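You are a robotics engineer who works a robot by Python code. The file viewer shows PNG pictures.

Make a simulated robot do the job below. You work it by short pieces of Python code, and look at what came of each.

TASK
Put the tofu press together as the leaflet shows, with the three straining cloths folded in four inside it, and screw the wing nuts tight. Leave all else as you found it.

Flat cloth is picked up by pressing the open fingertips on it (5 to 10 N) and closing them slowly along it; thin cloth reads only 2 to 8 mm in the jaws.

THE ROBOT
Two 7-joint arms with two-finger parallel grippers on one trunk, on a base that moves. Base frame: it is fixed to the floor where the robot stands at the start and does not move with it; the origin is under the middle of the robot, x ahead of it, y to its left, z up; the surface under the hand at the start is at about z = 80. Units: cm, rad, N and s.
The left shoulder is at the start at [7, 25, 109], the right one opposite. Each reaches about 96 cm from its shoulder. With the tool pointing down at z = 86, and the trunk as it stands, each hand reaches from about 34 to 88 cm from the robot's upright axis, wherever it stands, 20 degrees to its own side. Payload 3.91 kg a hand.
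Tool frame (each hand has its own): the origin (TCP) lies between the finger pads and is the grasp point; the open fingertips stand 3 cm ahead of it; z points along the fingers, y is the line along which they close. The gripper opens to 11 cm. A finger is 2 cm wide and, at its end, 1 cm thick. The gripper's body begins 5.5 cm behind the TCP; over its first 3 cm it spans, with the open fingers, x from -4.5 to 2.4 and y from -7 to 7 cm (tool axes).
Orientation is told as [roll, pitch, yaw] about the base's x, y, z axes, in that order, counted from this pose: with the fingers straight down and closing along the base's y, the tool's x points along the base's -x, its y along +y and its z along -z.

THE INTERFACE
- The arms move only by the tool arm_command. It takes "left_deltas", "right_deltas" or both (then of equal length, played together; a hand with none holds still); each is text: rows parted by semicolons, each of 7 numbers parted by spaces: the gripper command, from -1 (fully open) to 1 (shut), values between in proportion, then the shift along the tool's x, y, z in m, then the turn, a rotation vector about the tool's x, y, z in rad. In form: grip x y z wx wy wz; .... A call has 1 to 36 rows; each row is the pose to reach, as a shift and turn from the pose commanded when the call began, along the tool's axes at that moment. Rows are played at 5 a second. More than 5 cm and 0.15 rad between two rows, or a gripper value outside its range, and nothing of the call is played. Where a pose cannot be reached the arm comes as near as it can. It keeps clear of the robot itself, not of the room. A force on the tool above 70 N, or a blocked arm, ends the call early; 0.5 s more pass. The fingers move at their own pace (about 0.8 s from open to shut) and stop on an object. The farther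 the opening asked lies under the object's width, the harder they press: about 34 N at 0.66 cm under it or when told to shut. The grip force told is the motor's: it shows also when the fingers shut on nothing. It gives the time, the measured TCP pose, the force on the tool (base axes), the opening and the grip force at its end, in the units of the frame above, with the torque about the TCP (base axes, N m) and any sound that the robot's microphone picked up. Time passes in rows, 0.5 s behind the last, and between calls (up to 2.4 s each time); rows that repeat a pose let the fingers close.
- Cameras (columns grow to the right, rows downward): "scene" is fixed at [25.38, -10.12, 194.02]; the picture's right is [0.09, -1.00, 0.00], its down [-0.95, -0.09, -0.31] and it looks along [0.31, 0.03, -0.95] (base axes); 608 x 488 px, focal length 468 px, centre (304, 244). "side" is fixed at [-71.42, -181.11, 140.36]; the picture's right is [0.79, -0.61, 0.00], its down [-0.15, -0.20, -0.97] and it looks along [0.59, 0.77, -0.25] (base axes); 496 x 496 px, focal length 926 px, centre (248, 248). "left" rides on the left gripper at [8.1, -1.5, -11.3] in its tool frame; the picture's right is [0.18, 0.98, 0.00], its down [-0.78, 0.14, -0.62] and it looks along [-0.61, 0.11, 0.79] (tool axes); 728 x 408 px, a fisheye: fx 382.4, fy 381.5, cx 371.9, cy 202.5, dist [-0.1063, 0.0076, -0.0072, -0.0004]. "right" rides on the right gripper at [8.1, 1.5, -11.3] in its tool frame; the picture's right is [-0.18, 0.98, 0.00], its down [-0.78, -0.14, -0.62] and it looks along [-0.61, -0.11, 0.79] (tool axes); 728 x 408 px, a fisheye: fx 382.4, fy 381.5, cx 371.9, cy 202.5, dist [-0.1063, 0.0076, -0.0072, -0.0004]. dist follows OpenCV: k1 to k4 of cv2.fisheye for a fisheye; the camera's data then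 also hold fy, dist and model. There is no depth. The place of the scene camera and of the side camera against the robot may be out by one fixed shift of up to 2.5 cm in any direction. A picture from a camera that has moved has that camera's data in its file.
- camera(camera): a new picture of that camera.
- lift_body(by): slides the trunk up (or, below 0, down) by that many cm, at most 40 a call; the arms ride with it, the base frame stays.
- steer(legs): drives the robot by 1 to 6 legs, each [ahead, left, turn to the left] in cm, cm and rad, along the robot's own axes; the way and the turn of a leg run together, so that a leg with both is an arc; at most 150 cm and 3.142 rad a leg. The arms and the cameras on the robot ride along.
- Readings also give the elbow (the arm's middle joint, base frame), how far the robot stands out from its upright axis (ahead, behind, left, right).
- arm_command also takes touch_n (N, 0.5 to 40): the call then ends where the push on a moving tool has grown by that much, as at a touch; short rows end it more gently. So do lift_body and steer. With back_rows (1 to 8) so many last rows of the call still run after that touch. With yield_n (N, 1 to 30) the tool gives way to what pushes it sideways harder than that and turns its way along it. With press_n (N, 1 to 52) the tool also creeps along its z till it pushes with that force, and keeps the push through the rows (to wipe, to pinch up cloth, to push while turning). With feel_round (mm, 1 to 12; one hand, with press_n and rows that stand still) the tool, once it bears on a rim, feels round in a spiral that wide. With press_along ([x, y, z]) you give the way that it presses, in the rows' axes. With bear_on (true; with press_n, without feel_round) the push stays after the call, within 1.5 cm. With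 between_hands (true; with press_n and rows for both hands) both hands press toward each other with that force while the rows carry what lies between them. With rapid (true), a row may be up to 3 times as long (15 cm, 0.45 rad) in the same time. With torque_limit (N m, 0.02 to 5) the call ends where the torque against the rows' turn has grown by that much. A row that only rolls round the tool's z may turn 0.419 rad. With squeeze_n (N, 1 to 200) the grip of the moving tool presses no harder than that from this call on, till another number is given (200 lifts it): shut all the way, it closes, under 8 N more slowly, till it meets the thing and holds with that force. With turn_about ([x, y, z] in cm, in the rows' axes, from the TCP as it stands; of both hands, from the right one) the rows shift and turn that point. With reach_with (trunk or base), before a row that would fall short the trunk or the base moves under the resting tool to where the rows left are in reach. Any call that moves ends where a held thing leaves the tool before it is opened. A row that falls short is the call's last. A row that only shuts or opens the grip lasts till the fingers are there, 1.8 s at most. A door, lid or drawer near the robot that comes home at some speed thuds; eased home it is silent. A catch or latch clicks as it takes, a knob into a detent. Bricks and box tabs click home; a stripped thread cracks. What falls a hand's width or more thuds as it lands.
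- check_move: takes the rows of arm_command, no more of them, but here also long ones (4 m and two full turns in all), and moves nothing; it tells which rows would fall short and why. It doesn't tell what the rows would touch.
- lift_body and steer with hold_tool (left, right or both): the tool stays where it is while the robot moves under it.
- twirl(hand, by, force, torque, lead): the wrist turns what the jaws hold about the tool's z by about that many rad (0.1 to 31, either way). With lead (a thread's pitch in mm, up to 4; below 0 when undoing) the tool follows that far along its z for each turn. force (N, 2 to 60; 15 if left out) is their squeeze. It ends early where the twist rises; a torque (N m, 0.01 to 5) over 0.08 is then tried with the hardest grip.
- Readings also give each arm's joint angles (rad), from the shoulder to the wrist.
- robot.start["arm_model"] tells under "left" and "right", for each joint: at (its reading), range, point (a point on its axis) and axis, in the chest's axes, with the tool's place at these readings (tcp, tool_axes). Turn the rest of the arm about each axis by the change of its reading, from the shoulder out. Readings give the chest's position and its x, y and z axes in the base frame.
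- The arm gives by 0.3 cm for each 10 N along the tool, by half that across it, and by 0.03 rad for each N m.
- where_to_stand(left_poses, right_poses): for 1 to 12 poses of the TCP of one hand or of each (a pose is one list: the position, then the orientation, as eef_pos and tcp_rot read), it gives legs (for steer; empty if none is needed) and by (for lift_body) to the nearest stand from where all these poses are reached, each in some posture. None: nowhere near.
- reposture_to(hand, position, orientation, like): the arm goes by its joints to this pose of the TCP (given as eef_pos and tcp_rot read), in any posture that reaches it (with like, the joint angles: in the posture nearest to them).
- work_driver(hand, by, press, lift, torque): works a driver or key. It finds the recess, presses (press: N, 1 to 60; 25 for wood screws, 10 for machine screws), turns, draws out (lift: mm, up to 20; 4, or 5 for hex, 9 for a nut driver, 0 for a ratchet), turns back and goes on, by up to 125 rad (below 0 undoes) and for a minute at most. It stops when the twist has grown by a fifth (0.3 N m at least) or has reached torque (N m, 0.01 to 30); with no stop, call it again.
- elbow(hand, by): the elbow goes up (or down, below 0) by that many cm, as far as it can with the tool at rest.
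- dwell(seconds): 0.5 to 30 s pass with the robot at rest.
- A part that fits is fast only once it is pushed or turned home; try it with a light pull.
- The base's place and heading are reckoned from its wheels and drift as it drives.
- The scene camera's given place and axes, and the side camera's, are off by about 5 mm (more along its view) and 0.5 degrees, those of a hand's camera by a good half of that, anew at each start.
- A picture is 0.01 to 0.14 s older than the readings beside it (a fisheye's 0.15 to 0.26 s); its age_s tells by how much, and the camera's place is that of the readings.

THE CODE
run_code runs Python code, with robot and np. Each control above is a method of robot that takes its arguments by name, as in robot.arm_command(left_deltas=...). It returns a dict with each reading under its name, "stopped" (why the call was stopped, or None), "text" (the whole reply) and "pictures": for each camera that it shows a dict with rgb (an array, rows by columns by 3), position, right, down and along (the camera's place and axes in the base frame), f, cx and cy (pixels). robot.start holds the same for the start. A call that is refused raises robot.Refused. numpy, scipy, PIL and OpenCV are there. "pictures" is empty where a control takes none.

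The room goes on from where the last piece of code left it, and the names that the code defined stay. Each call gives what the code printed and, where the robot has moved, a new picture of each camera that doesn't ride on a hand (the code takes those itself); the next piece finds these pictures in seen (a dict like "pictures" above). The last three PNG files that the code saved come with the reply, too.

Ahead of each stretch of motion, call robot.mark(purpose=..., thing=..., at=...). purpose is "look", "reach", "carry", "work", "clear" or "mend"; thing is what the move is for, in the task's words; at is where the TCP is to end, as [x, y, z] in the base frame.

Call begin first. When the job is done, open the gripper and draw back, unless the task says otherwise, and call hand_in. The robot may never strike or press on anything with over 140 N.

Request:
begin()

```text
The code runs in /workdir/runs/start0.
time: 0.0
left_eef_pos: [59.09, 35.93, 101.74]
left_tcp_rot: [-0.005, -0.002, -0.005]
left_force: [0.0, 0.0, 0.0]
left_torque: [0.0, 0.0, 0.0]
left_width: 11.0
left_grip_force: 0.1
left_joint angles: [1.841, 1.007, -1.628, 1.691, 1.737, -1.716, 0.686]
left_elbow: [29.2, 57.8, 115.01]
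right_eef_pos: [47.25, -17.01, 102.97]
right_tcp_rot: [0.002, 0.005, -0.009]
right_force: [0.0, 0.0, 0.0]
right_torque: [0.0, 0.0, 0.0]
right_width: 11.0
right_grip_force: 0.1
right_joint angles: [1.852, 0.789, -1.525, 2.073, -1.276, 1.686, -1.827]
right_elbow: [35.4, -51.98, 117.31]
trunk travel left (down, up): [-52.5, 41.5]
robot x, y, heading: [-0.2, 0.27, -0.002]
stands out: [65.0, 29.0, 65.0, 59.0]
chest position: [0.42, 0.04, 108.94]
chest axes: [[1.0, 0.0, -0.0037], [0.0, 1.0, -0.0005], [0.0037, 0.0005, 1.0]]
at 0 s; pictures: scene, side
```

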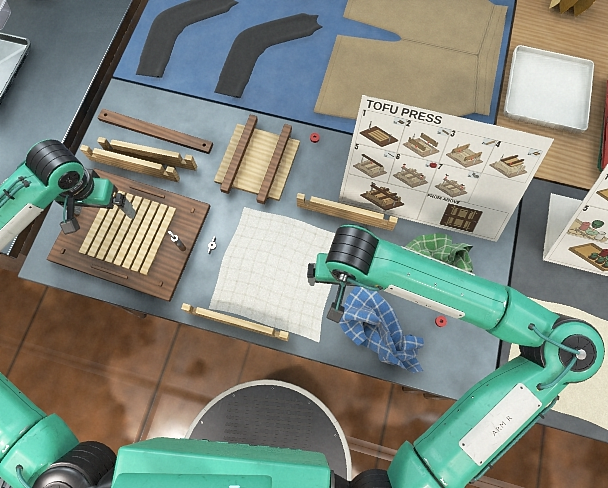

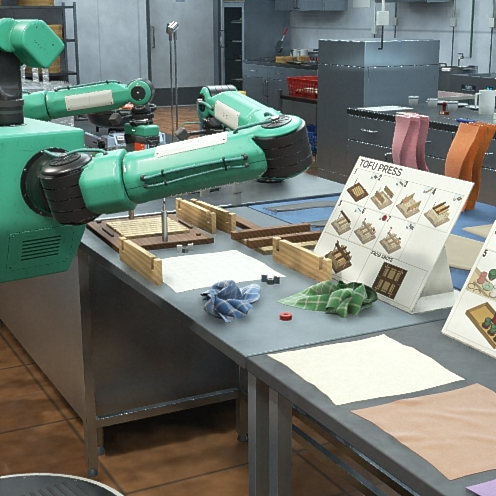

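```python
from PIL import Image
import cv2, json
def save(p,name,scale=1,crop=None):
    im=Image.fromarray(np.asarray(p['rgb']).astype(np.uint8))
    if crop: im=im.crop(crop)
    if scale!=1: im=im.resize((int(im.width*scale),int(im.height*scale)),Image.LANCZOS)
    im.save(name)
print(robot.start.keys())
S0=robot.start['pictures']
l=robot.camera(camera='left'); r=robot.camera(camera='right')
print(l.keys()); print({k:v for k,v in l['pictures']['left'].items() if k!='rgb'})
L0=l['pictures']['left'];R0=r['pictures']['right']
save(L0,'l.png',2);save(R0,'r.png',2)
save(S0['scene'],'s.png',5,(330,85,565,255))
print(robot.start['arm_model'])
```

```text
dict_keys(['stopped', 'text', 'time', 'left_eef_pos', 'left_tcp_rot', 'left_force', 'left_torque', 'left_width', 'left_grip_force', 'left_joint angles', 'left_elbow', 'right_eef_pos', 'right_tcp_rot', 'right_force', 'right_torque', 'right_width', 'right_grip_force', 'right_joint angles', 'right_elbow', 'trunk travel left (down, up)', 'robot x, y, heading', 'stands out', 'chest position', 'chest axes', 'pictures', 'arm_model'])
dict_keys(['stopped', 'text', 'taken', 'pictures'])
{'position': array([ 51.  ,  34.6 , 113.06]), 'right': array([-0.1731,  0.9849, -0.0062]), 'down': array([0.7757, 0.1402, 0.6154]), 'along': array([ 0.607 ,  0.1018, -0.7882]), 'f': 382.4, 'cx': 371.9, 'cy': 202.5, 'fy': 381.5, 'dist': array([-0.1063,  0.0076, -0.0072, -0.0004]), 'model': 'fisheye', 'age_s': 0.21}
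{'left': {'at': [1.8422, 1.00793, -1.62839, 1.69122, 1.73625, -1.71618, 0.68591], 'range': [[-1.15192, 2.96706], [-0.40143, 2.56563], [-2.56563, 2.56563], [0.03491, 2.51327], [-2.86234, 2.86234], [-2.00713, 2.00713], [-3.00197, 3.00197]], 'point': [[6.59, 17.38, 0.07], [6.59, 24.94, 0.07], [12.76, 35.09, 1.82], [28.79, 57.7, 6.23], [39.02, 51.79, 8.4], [58.15, 35.92, 12.3], [58.2, 35.9, 6.8]], 'axis': [[0.0, -1.0, -0.0005], [-0.2716, -0.0005, 0.9624], [-0.5136, -0.8456, -0.1454], [0.2244, 0.0312, -0.974], [-0.7605, 0.6306, -0.155], [-0.638, -0.77, -0.0026], [-0.0095, 0.0046, 0.9999]], 'slides': [False, False, False, False, False, False, False], 'tcp': [58.33, 35.84, -6.7], 'tool_axes': [[-0.9999, 0.006, -0.0096], [0.006, 1.0, -0.0045], [0.0095, -0.0046, -0.9999]]}, 'right': {'at': [1.85162, 0.78889, -1.52472, 2.07275, -1.27601, 1.68616, -1.82666], 'range': [[-1.15192, 2.96706], [-0.40143, 2.56563], [-2.56563, 2.56563], [0.03491, 2.51327], [-2.86234, 2.86234], [-2.00713, 2.00713], [-3.00197, 3.00197]], 'point': [[6.59, -17.5, 0.05], [6.59, -25.06, 0.05], [14.71, -33.57, 2.41], [34.98, -52.04, 8.43], [39.88, -41.26, 10.41], [46.41, -17.15, 13.4], [46.43, -17.13, 7.9]], 'axis': [[0.0, -1.0, -0.0005], [0.2807, 0.0005, -0.9598], [0.6762, -0.7097, 0.1974], [-0.3118, -0.0329, 0.9496], [0.2597, 0.9584, 0.1185], [-0.9651, 0.2618, -0.0019], [0.0027, 0.0029, -1.0]], 'slides': [False, False, False, False, False, False, False], 'tcp': [46.47, -17.09, -5.6], 'tool_axes': [[-1.0, 0.009, -0.0027], [0.009, 1.0, 0.0029], [0.0027, 0.0029, -1.0]]}}
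at 0 s; pictures: l.png, r.png, s.png
```

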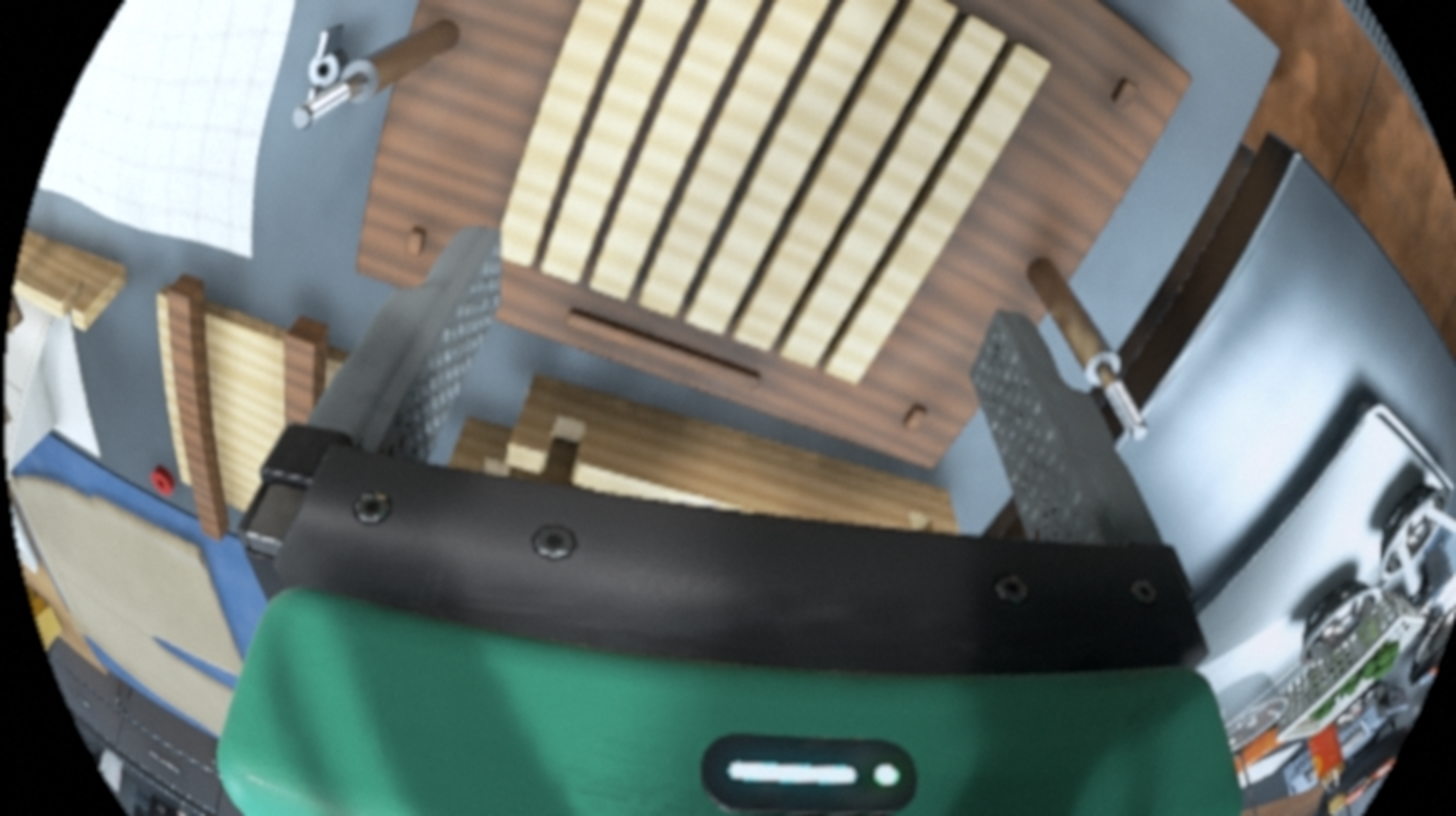

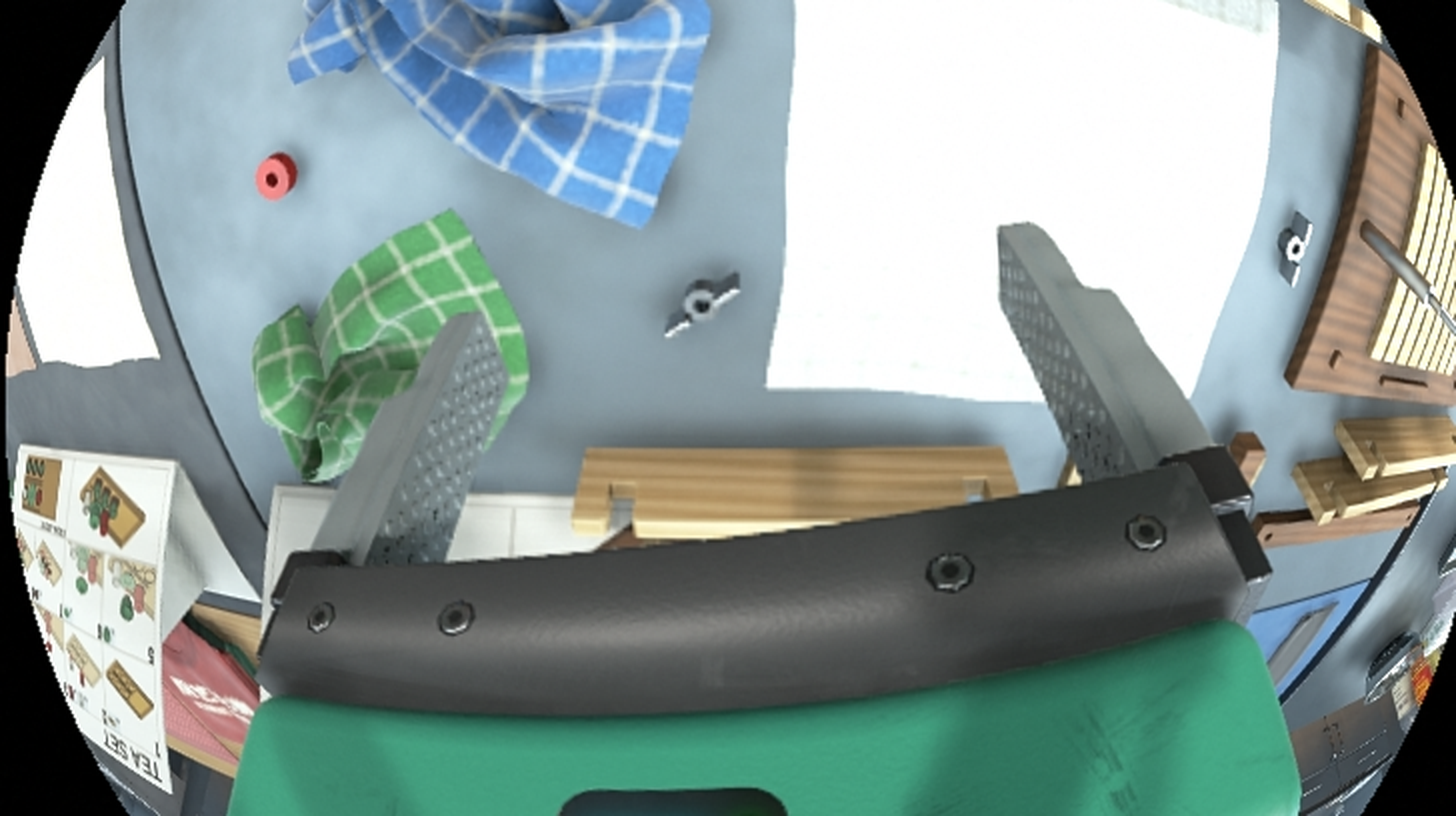

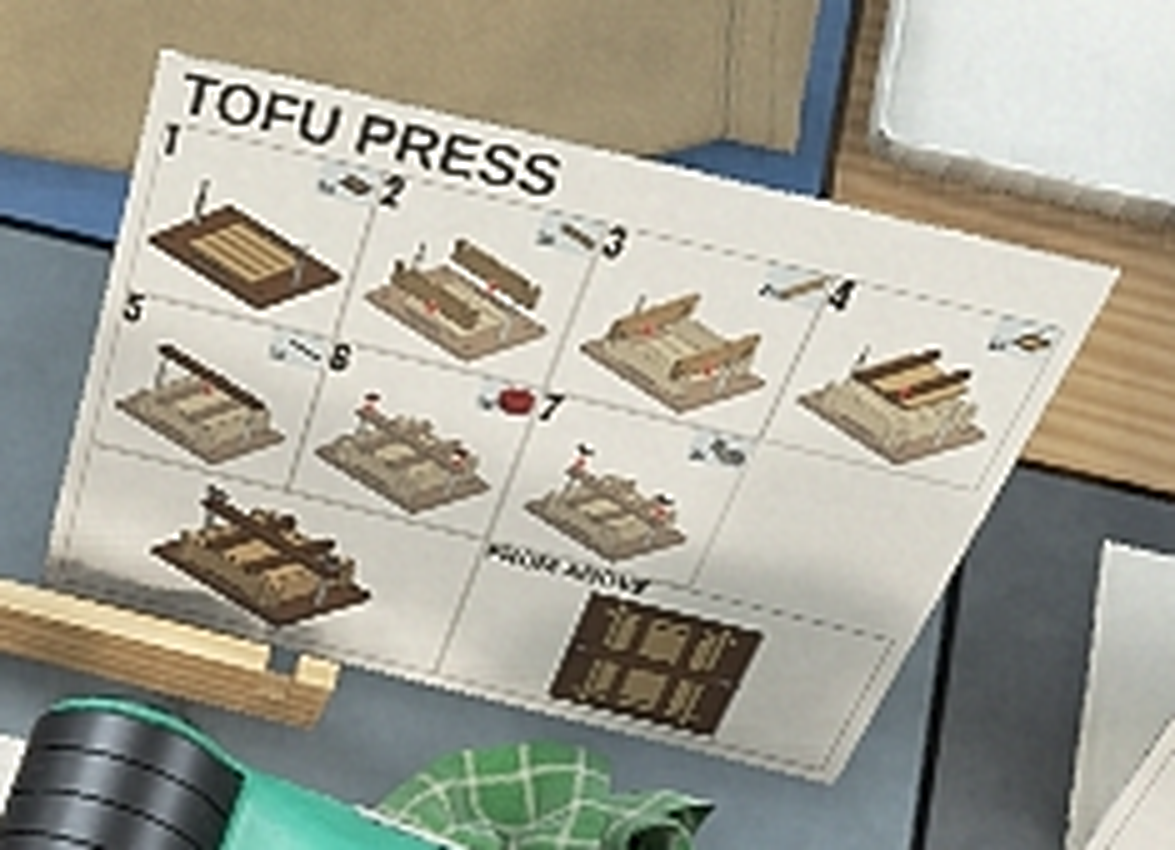

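```python
save(S0['scene'],'a.png',5,(20,90,330,350))
save(S0['side'],'b.png',4,(70,140,496,400))
save(S0['scene'],'c.png',5,(290,190,608,430))
for k in S0: print(k,{a:b for a,b in S0[k].items() if a!='rgb'})
```

```text
scene {'position': array([ 25.38, -10.12, 194.02]), 'right': array([ 0.0913, -0.9958,  0.    ]), 'down': array([-0.9466, -0.0868, -0.3105]), 'along': array([ 0.3092,  0.0283, -0.9506]), 'f': 468.2, 'cx': 304.0, 'cy': 244.0, 'age_s': 0.096}
right {'position': array([ 39.23, -15.47, 114.27]), 'right': array([1.860e-01, 9.826e-01, 2.000e-04]), 'down': array([ 0.7781, -0.1474,  0.6105]), 'along': array([ 0.5999, -0.1133, -0.792 ]), 'f': 382.4, 'cx': 371.9, 'cy': 202.5, 'fy': 381.5, 'dist': array([-0.1063,  0.0076, -0.0072, -0.0004]), 'model': 'fisheye', 'age_s': 0.182}
left {'position': array([ 51.  ,  34.6 , 113.06]), 'right': array([-0.1731,  0.9849, -0.0062]), 'down': array([0.7757, 0.1402, 0.6154]), 'along': array([ 0.607 ,  0.1018, -0.7882]), 'f': 382.4, 'cx': 371.9, 'cy': 202.5, 'fy': 381.5, 'dist': array([-0.1063,  0.0076, -0.0072, -0.0004]), 'model': 'fisheye', 'age_s': 0.21}
side {'position': array([ -71.42, -181.11,  140.36]), 'right': array([ 0.7949, -0.6067,  0.    ]), 'down': array([-0.1491, -0.1954, -0.9693]), 'along': array([ 0.5881,  0.7705, -0.2458]), 'f': 925.5, 'cx': 248.0, 'cy': 248.0, 'age_s': 0.064}
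at 0 s; pictures: a.png, b.png, c.png
```

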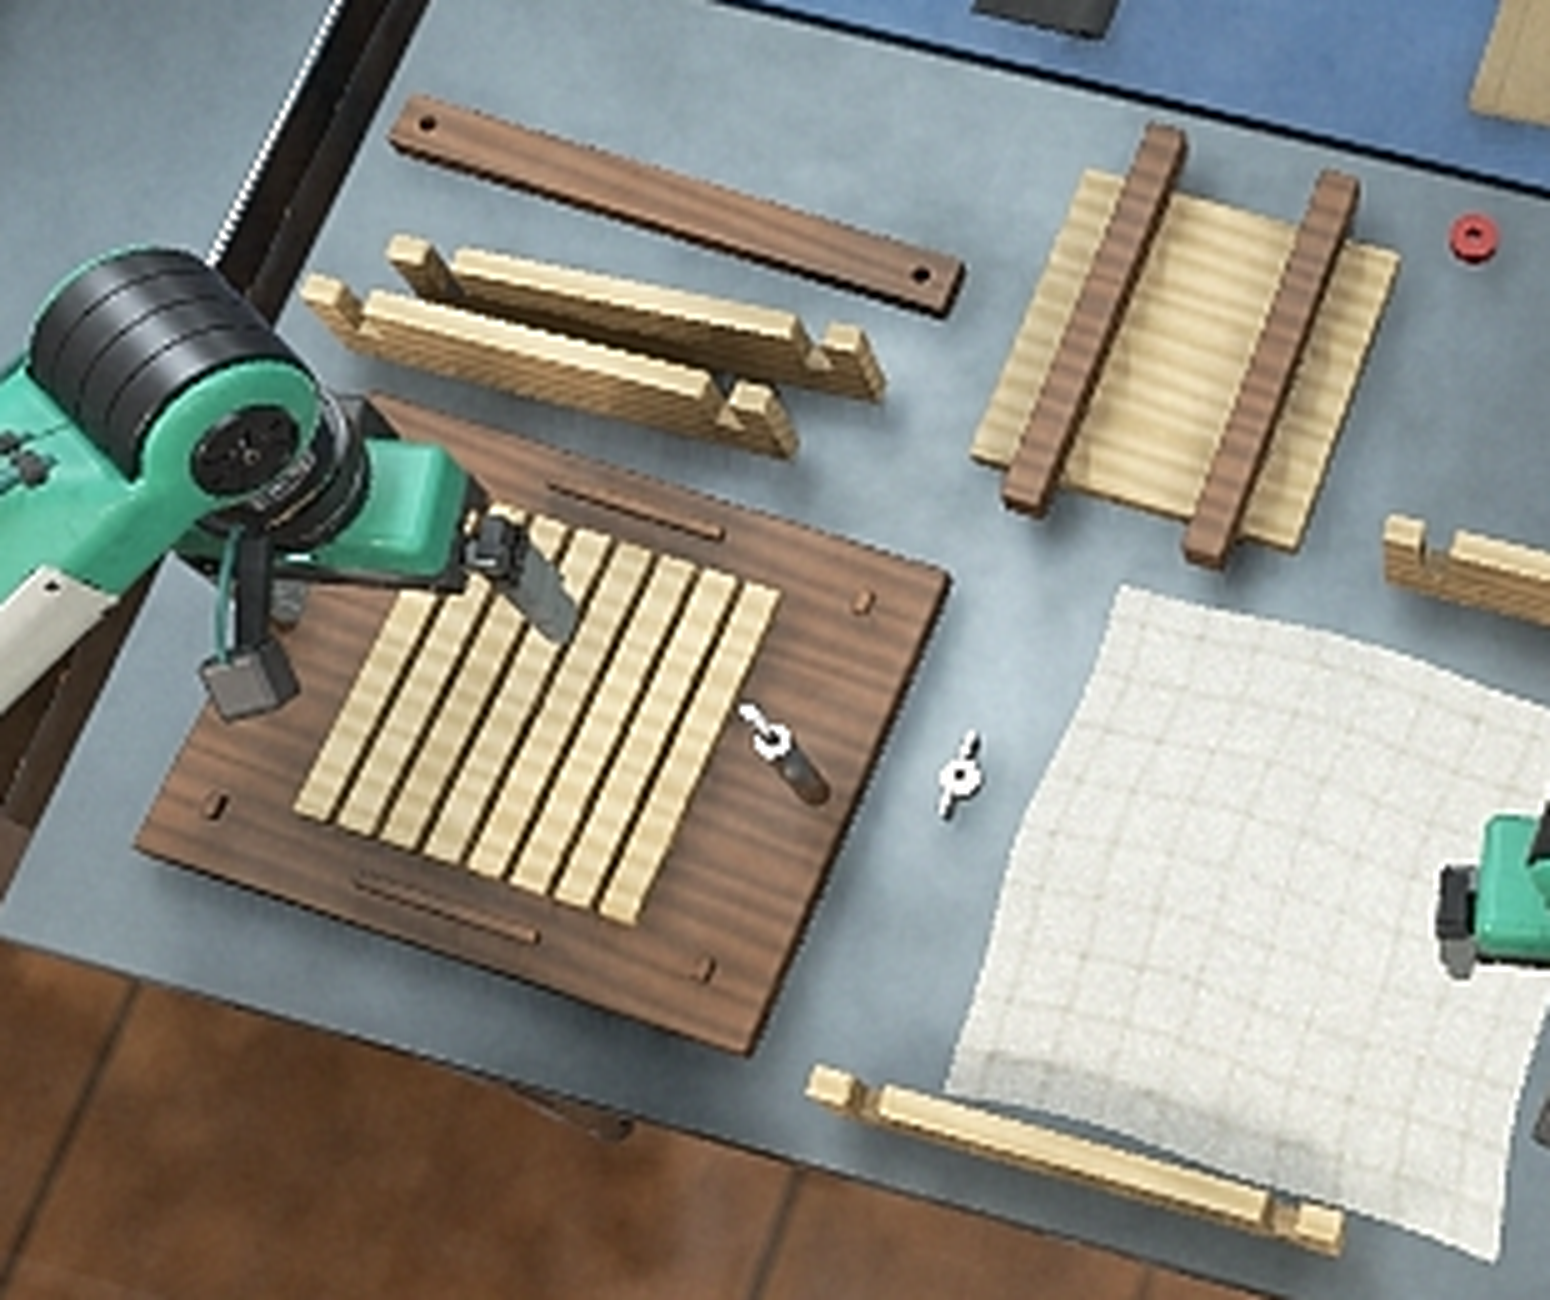

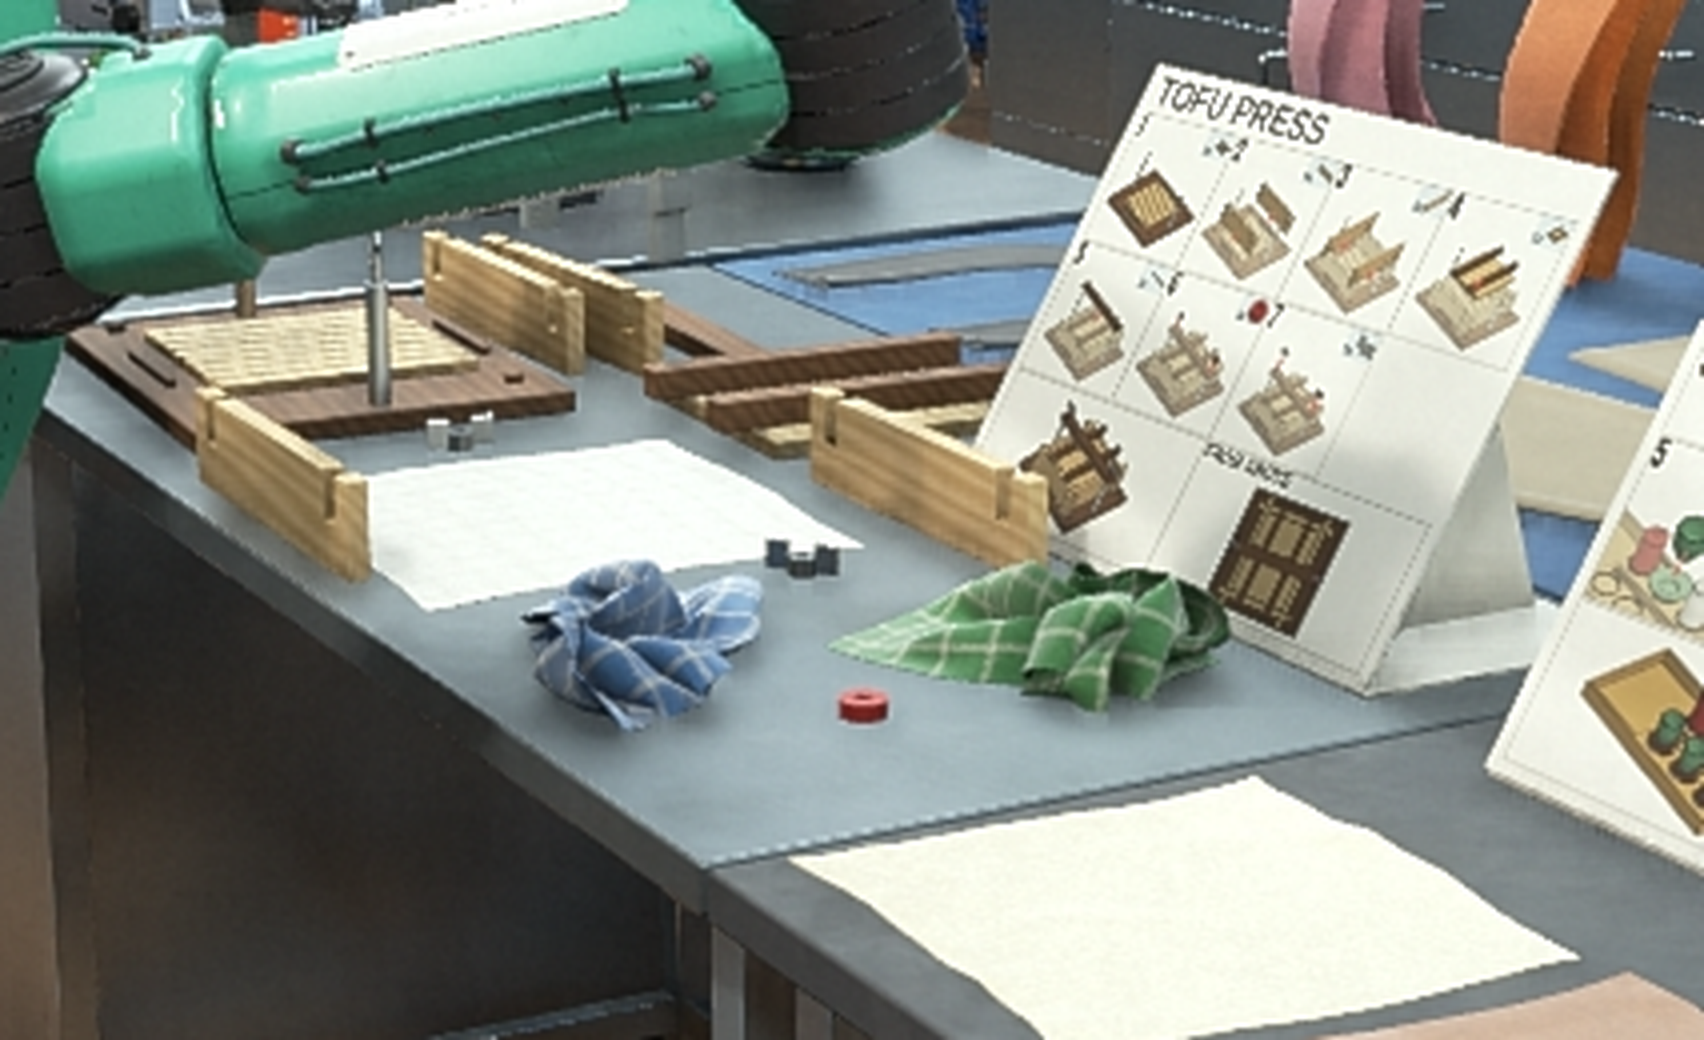

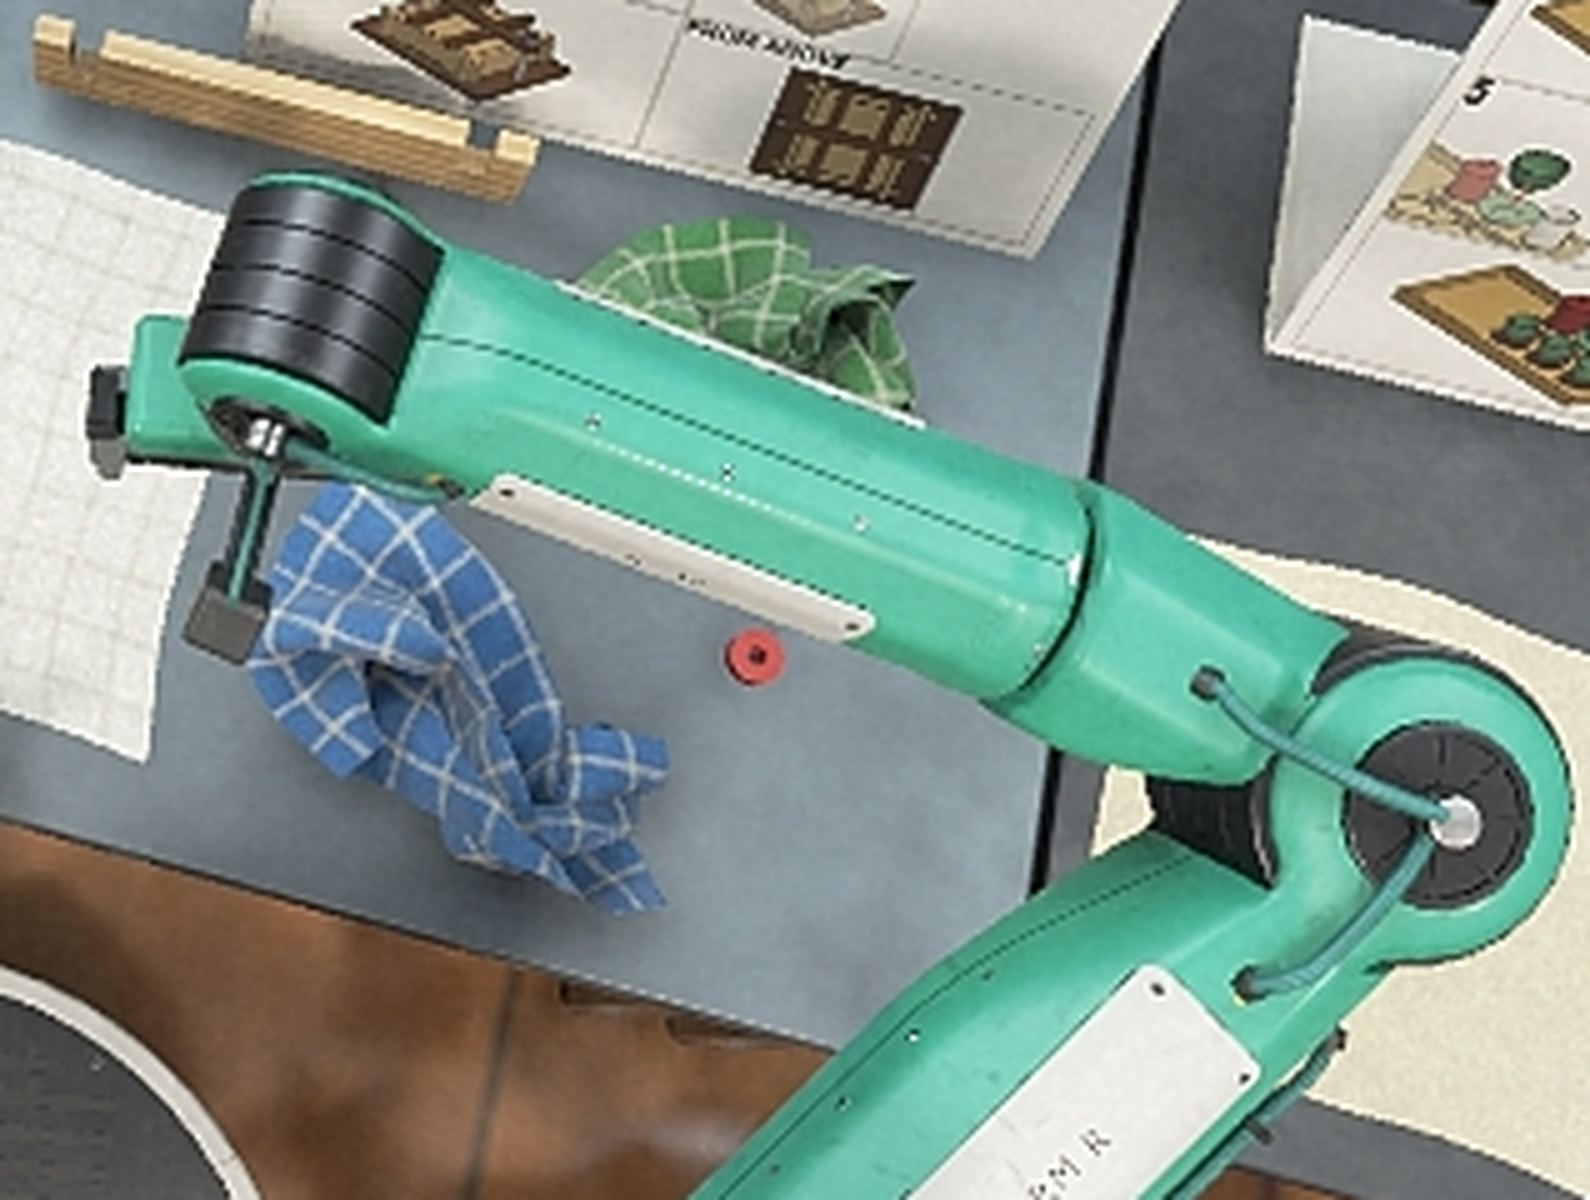

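```python
from scipy.spatial.transform import Rotation as Rot
from scipy.optimize import least_squares
from PIL import ImageDraw
def camR(p): return np.array([p['right'],p['down'],p['along']],float)
def proj(p,P):
    P=np.asarray(P,float); c=(P-np.asarray(p['position']))@camR(p).T
    if p.get('model')=='fisheye':
        r=np.hypot(c[...,0],c[...,1]); th=np.arctan2(r,c[...,2]); k=p['dist']
        td=th*(1+k[0]*th**2+k[1]*th**4+k[2]*th**6+k[3]*th**8)
        s=td/np.maximum(r,1e-9)
        u=p['cx']+p['f']*c[...,0]*s; v=p['cy']+p['fy']*c[...,1]*s
        bad=th>1.3
        u=np.where(bad,-1e4,u); v=np.where(bad,-1e4,v)
        return np.stack([u,v],-1)
    return np.stack([p['cx']+p['f']*c[...,0]/c[...,2],p['cy']+p['f']*c[...,1]/c[...,2]],-1)
def ray(p,uv):
    u,v=uv
    if p.get('model')=='fisheye':
        x=(u-p['cx'])/p['f'];y=(v-p['cy'])/p['fy'];td=np.hypot(x,y);k=p['dist'];th=td
        for _ in range(30):
            f=th*(1+k[0]*th**2+k[1]*th**4+k[2]*th**6+k[3]*th**8)-td
            df=1+3*k[0]*th**2+5*k[1]*th**4+7*k[2]*th**6+9*k[3]*th**8
            th-=f/df
        d=np.array([np.sin(th)*x/max(td,1e-9),np.sin(th)*y/max(td,1e-9),np.cos(th)])
    else: d=np.array([(u-p['cx'])/p['f'],(v-p['cy'])/p['f'],1.])
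    d=d@camR(p); return d/np.linalg.norm(d)
def bp(p,uv,z):
    d=ray(p,uv);o=np.asarray(p['position'],float); return o+d*(z-o[2])/d[2]
def tri(*obs):
    A=np.zeros((3,3));b=np.zeros(3)
    for p,uv in obs:
        d=ray(p,uv);M=np.eye(3)-np.outer(d,d);A+=M;b+=M@np.asarray(p['position'])
    X=np.linalg.solve(A,b)
    return X,[round(float(np.linalg.norm(np.cross(ray(p,uv),X-p['position']))),2) for p,uv in obs]
def ortho(p,z,x0,x1,y0,y1,s=10,name=None,grid=5,pts=None):
    # picture: up=+x, left=+y
    xs=x1-(np.arange(int((x1-x0)*s))+.5)/s; ys=y1-(np.arange(int((y1-y0)*s))+.5)/s
    X,Y=np.meshgrid(xs,ys,indexing='ij')
    uv=proj(p,np.stack([X,Y,np.full_like(X,z)],-1)).astype(np.float32)
    im=cv2.remap(np.asarray(p['rgb']).astype(np.uint8),uv[...,0]-PO,uv[...,1]-PO,cv2.INTER_CUBIC)
    if name:
        I=Image.fromarray(im);d=ImageDraw.Draw(I,'RGBA')
        if grid:
            for x in np.arange(np.ceil(x0/grid)*grid,x1,grid):
                d.line([(0,(x1-x)*s),(I.width,(x1-x)*s)],fill=(255,0,0,70));d.text((2,(x1-x)*s),'%g'%x,fill=(255,0,0,255))
            for y in np.arange(np.ceil(y0/grid)*grid,y1,grid):
                d.line([((y1-y)*s,0),((y1-y)*s,I.height)],fill=(255,0,0,70));d.text(((y1-y)*s+2,2),'%g'%y,fill=(255,0,0,255))
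        if pts is not None:
            for q in pts:
                a,b=(y1-q[1])*s,(x1-q[0])*s; d.ellipse([a-3,b-3,a+3,b+3],outline=(255,0,255,255))
        I.save(name)
    return im
PO=0.5
np.set_printoptions(precision=2,suppress=True,linewidth=150)
ortho(S0['scene'],80,20,110,-70,65,12,'a.png')
ortho(L0,82,35,90,10,65,20,'b.png')
ortho(R0,80,30,75,-55,20,20,'c.png')
```

```text
at 0 s; pictures: a.png, b.png, c.png
```

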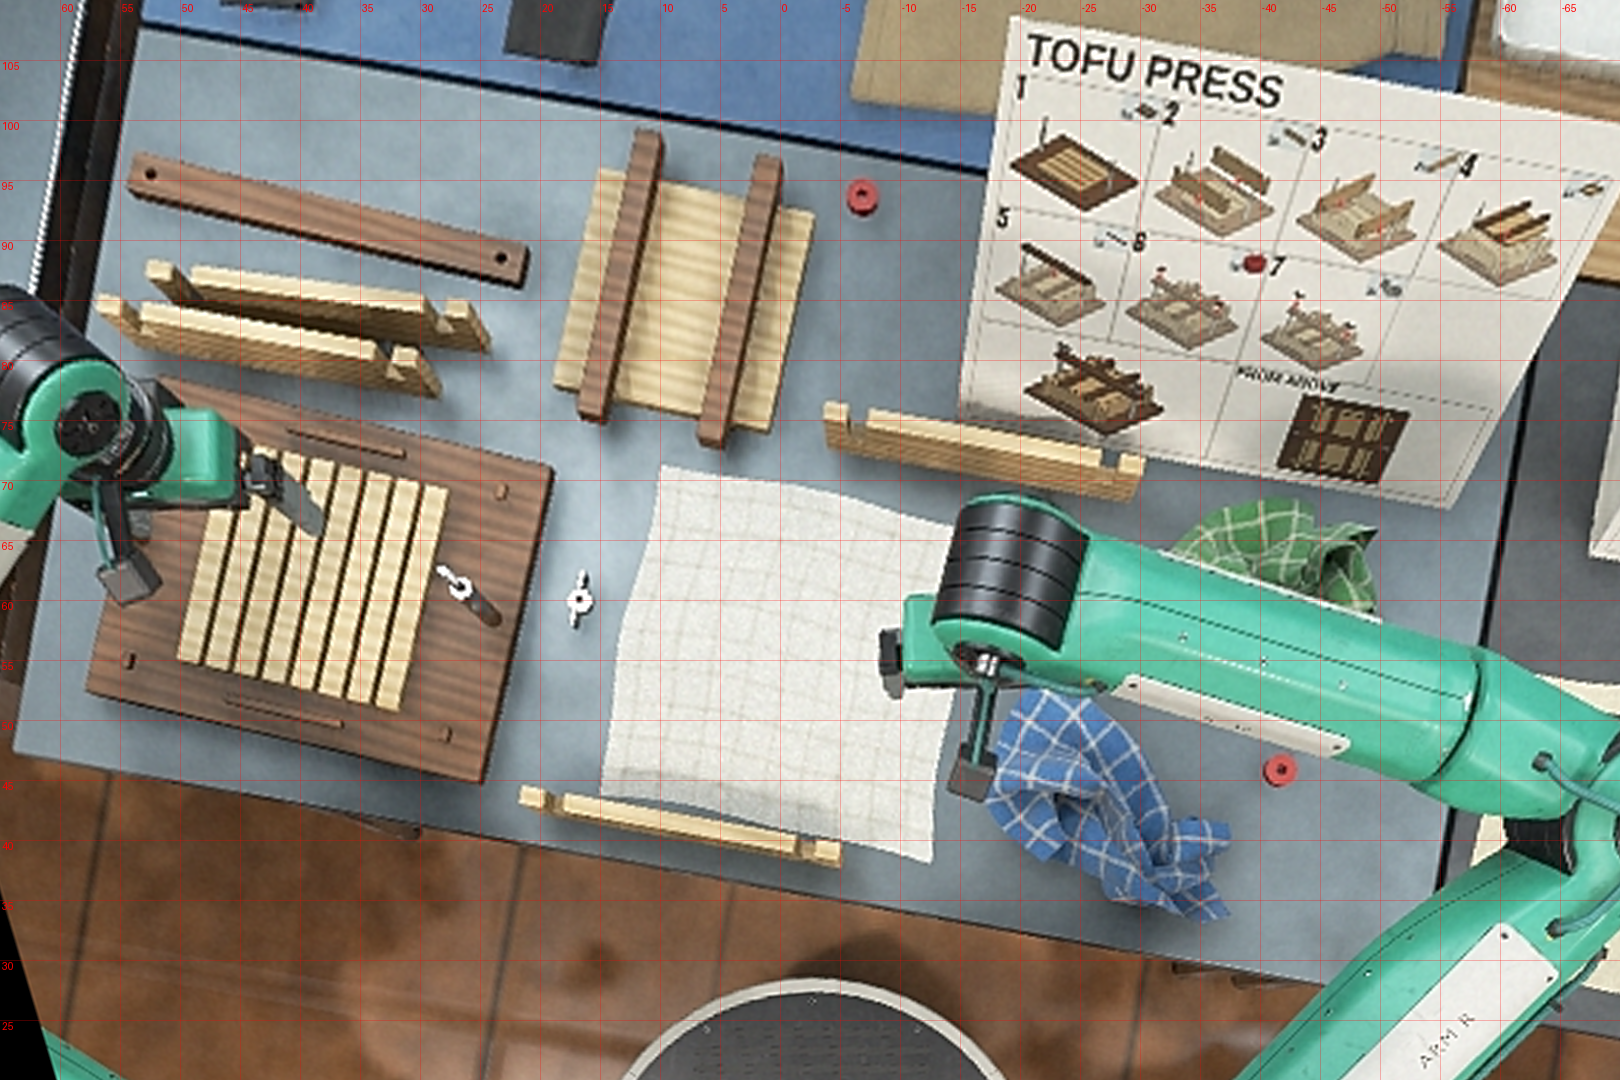

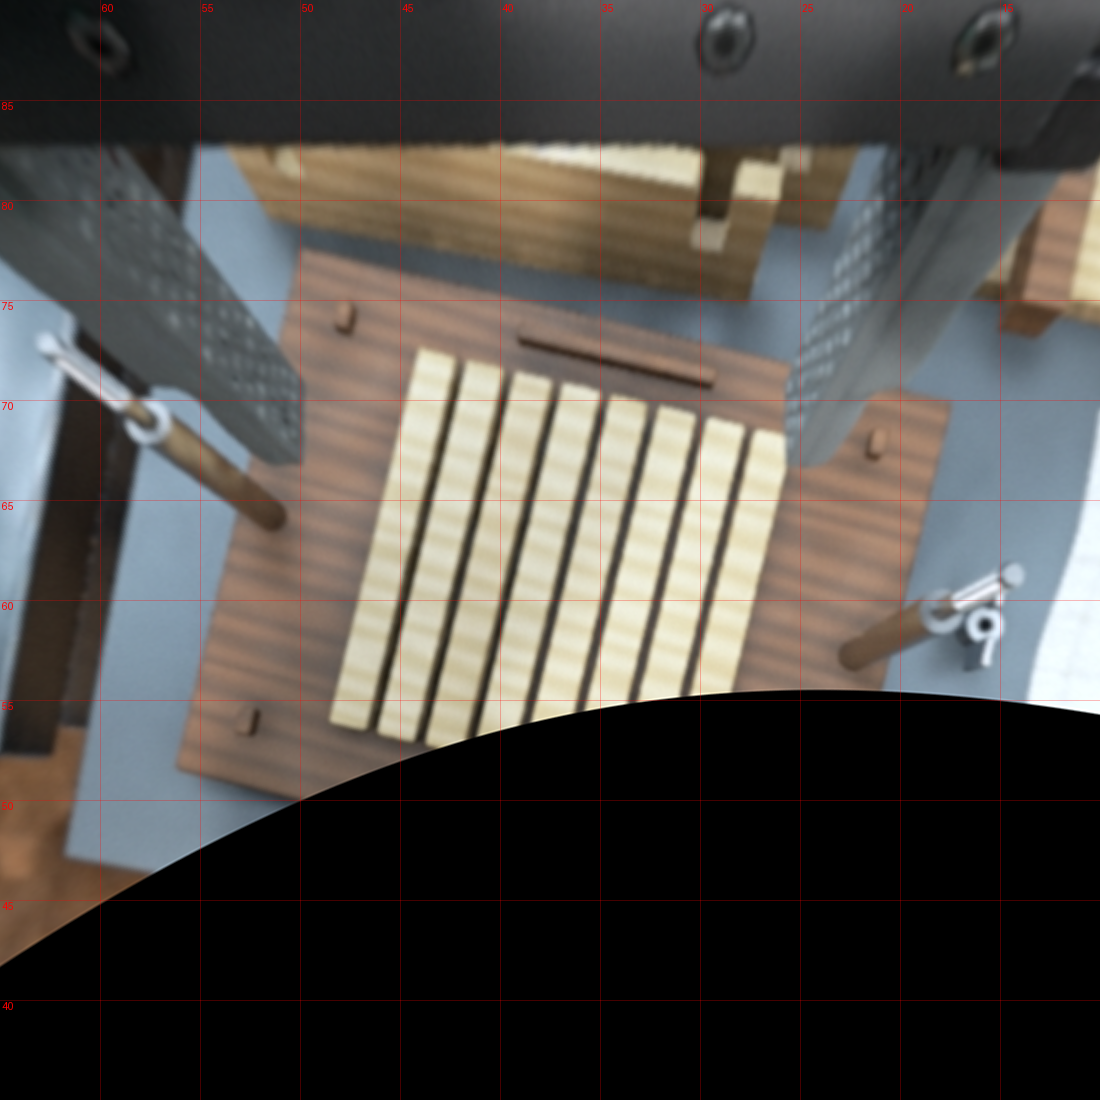

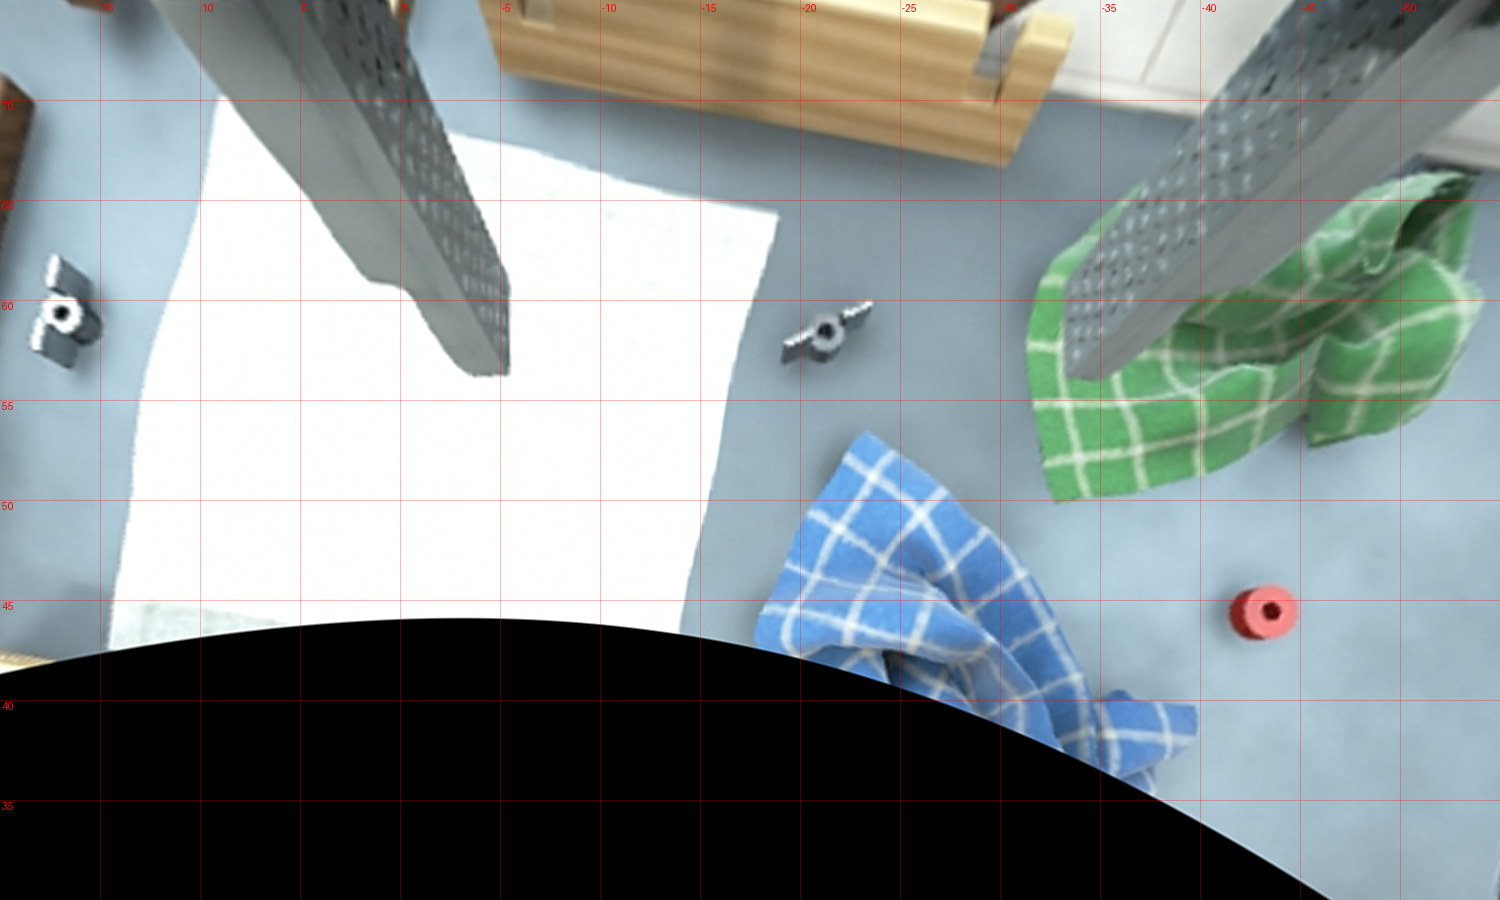

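```python
def cam(name,n=1):
    ims=[]
    for i in range(n):
        p=robot.camera(camera=name)['pictures'][name]; ims.append(np.asarray(p['rgb'],float))
    p=dict(p); p['rgb']=np.mean(ims,0).round().astype(np.uint8); p['name']=name
    return p
def zoom(p,box,s,name=None,step=10,pts=None,lines=None):
    x0,y0,x1,y1=box
    im=np.asarray(p['rgb']).astype(np.uint8)
    I=Image.fromarray(im).crop(box).resize((int((x1-x0)*s),int((y1-y0)*s)),Image.BICUBIC)
    d=ImageDraw.Draw(I,'RGBA')
    if step:
        for x in range((x0//step+1)*step,x1,step):
            d.line([((x-x0)*s,0),((x-x0)*s,8)],fill=(255,0,0,255));d.text(((x-x0)*s+2,8),str(x),fill=(255,0,0,255))
        for y in range((y0//step+1)*step,y1,step):
            d.line([(0,(y-y0)*s),(8,(y-y0)*s)],fill=(255,0,0,255));d.text((10,(y-y0)*s-5),str(y),fill=(255,0,0,255))
    if pts is not None:
        for q in pts:
            u,v=proj(p,q); a,b=(u-x0)*s,(v-y0)*s; d.ellipse([a-3,b-3,a+3,b+3],outline=(255,0,255,255))
    if lines is not None:
        for A,B in lines:
            Q=proj(p,np.linspace(A,B,12)); 
            if (Q>-5000).all(): d.line([((u-x0)*s,(v-y0)*s) for u,v in Q],fill=(255,0,255,200))
    if name: I.save(name)
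    return I
SC=cam('scene',6);SD=cam('side',6);L0=cam('left',6);R0=cam('right',6)
print(np.abs(SC['rgb'].astype(float)-S0['scene']['rgb']).mean())
zoom(SD,(70,180,230,300),10,'a.png')
zoom(SD,(200,200,360,340),10,'b.png')
zoom(SC,(30,150,250,350),7,'c.png')
```

```text
1.4253622016105838
at 0 s; pictures: a.png, b.png, c.png
```

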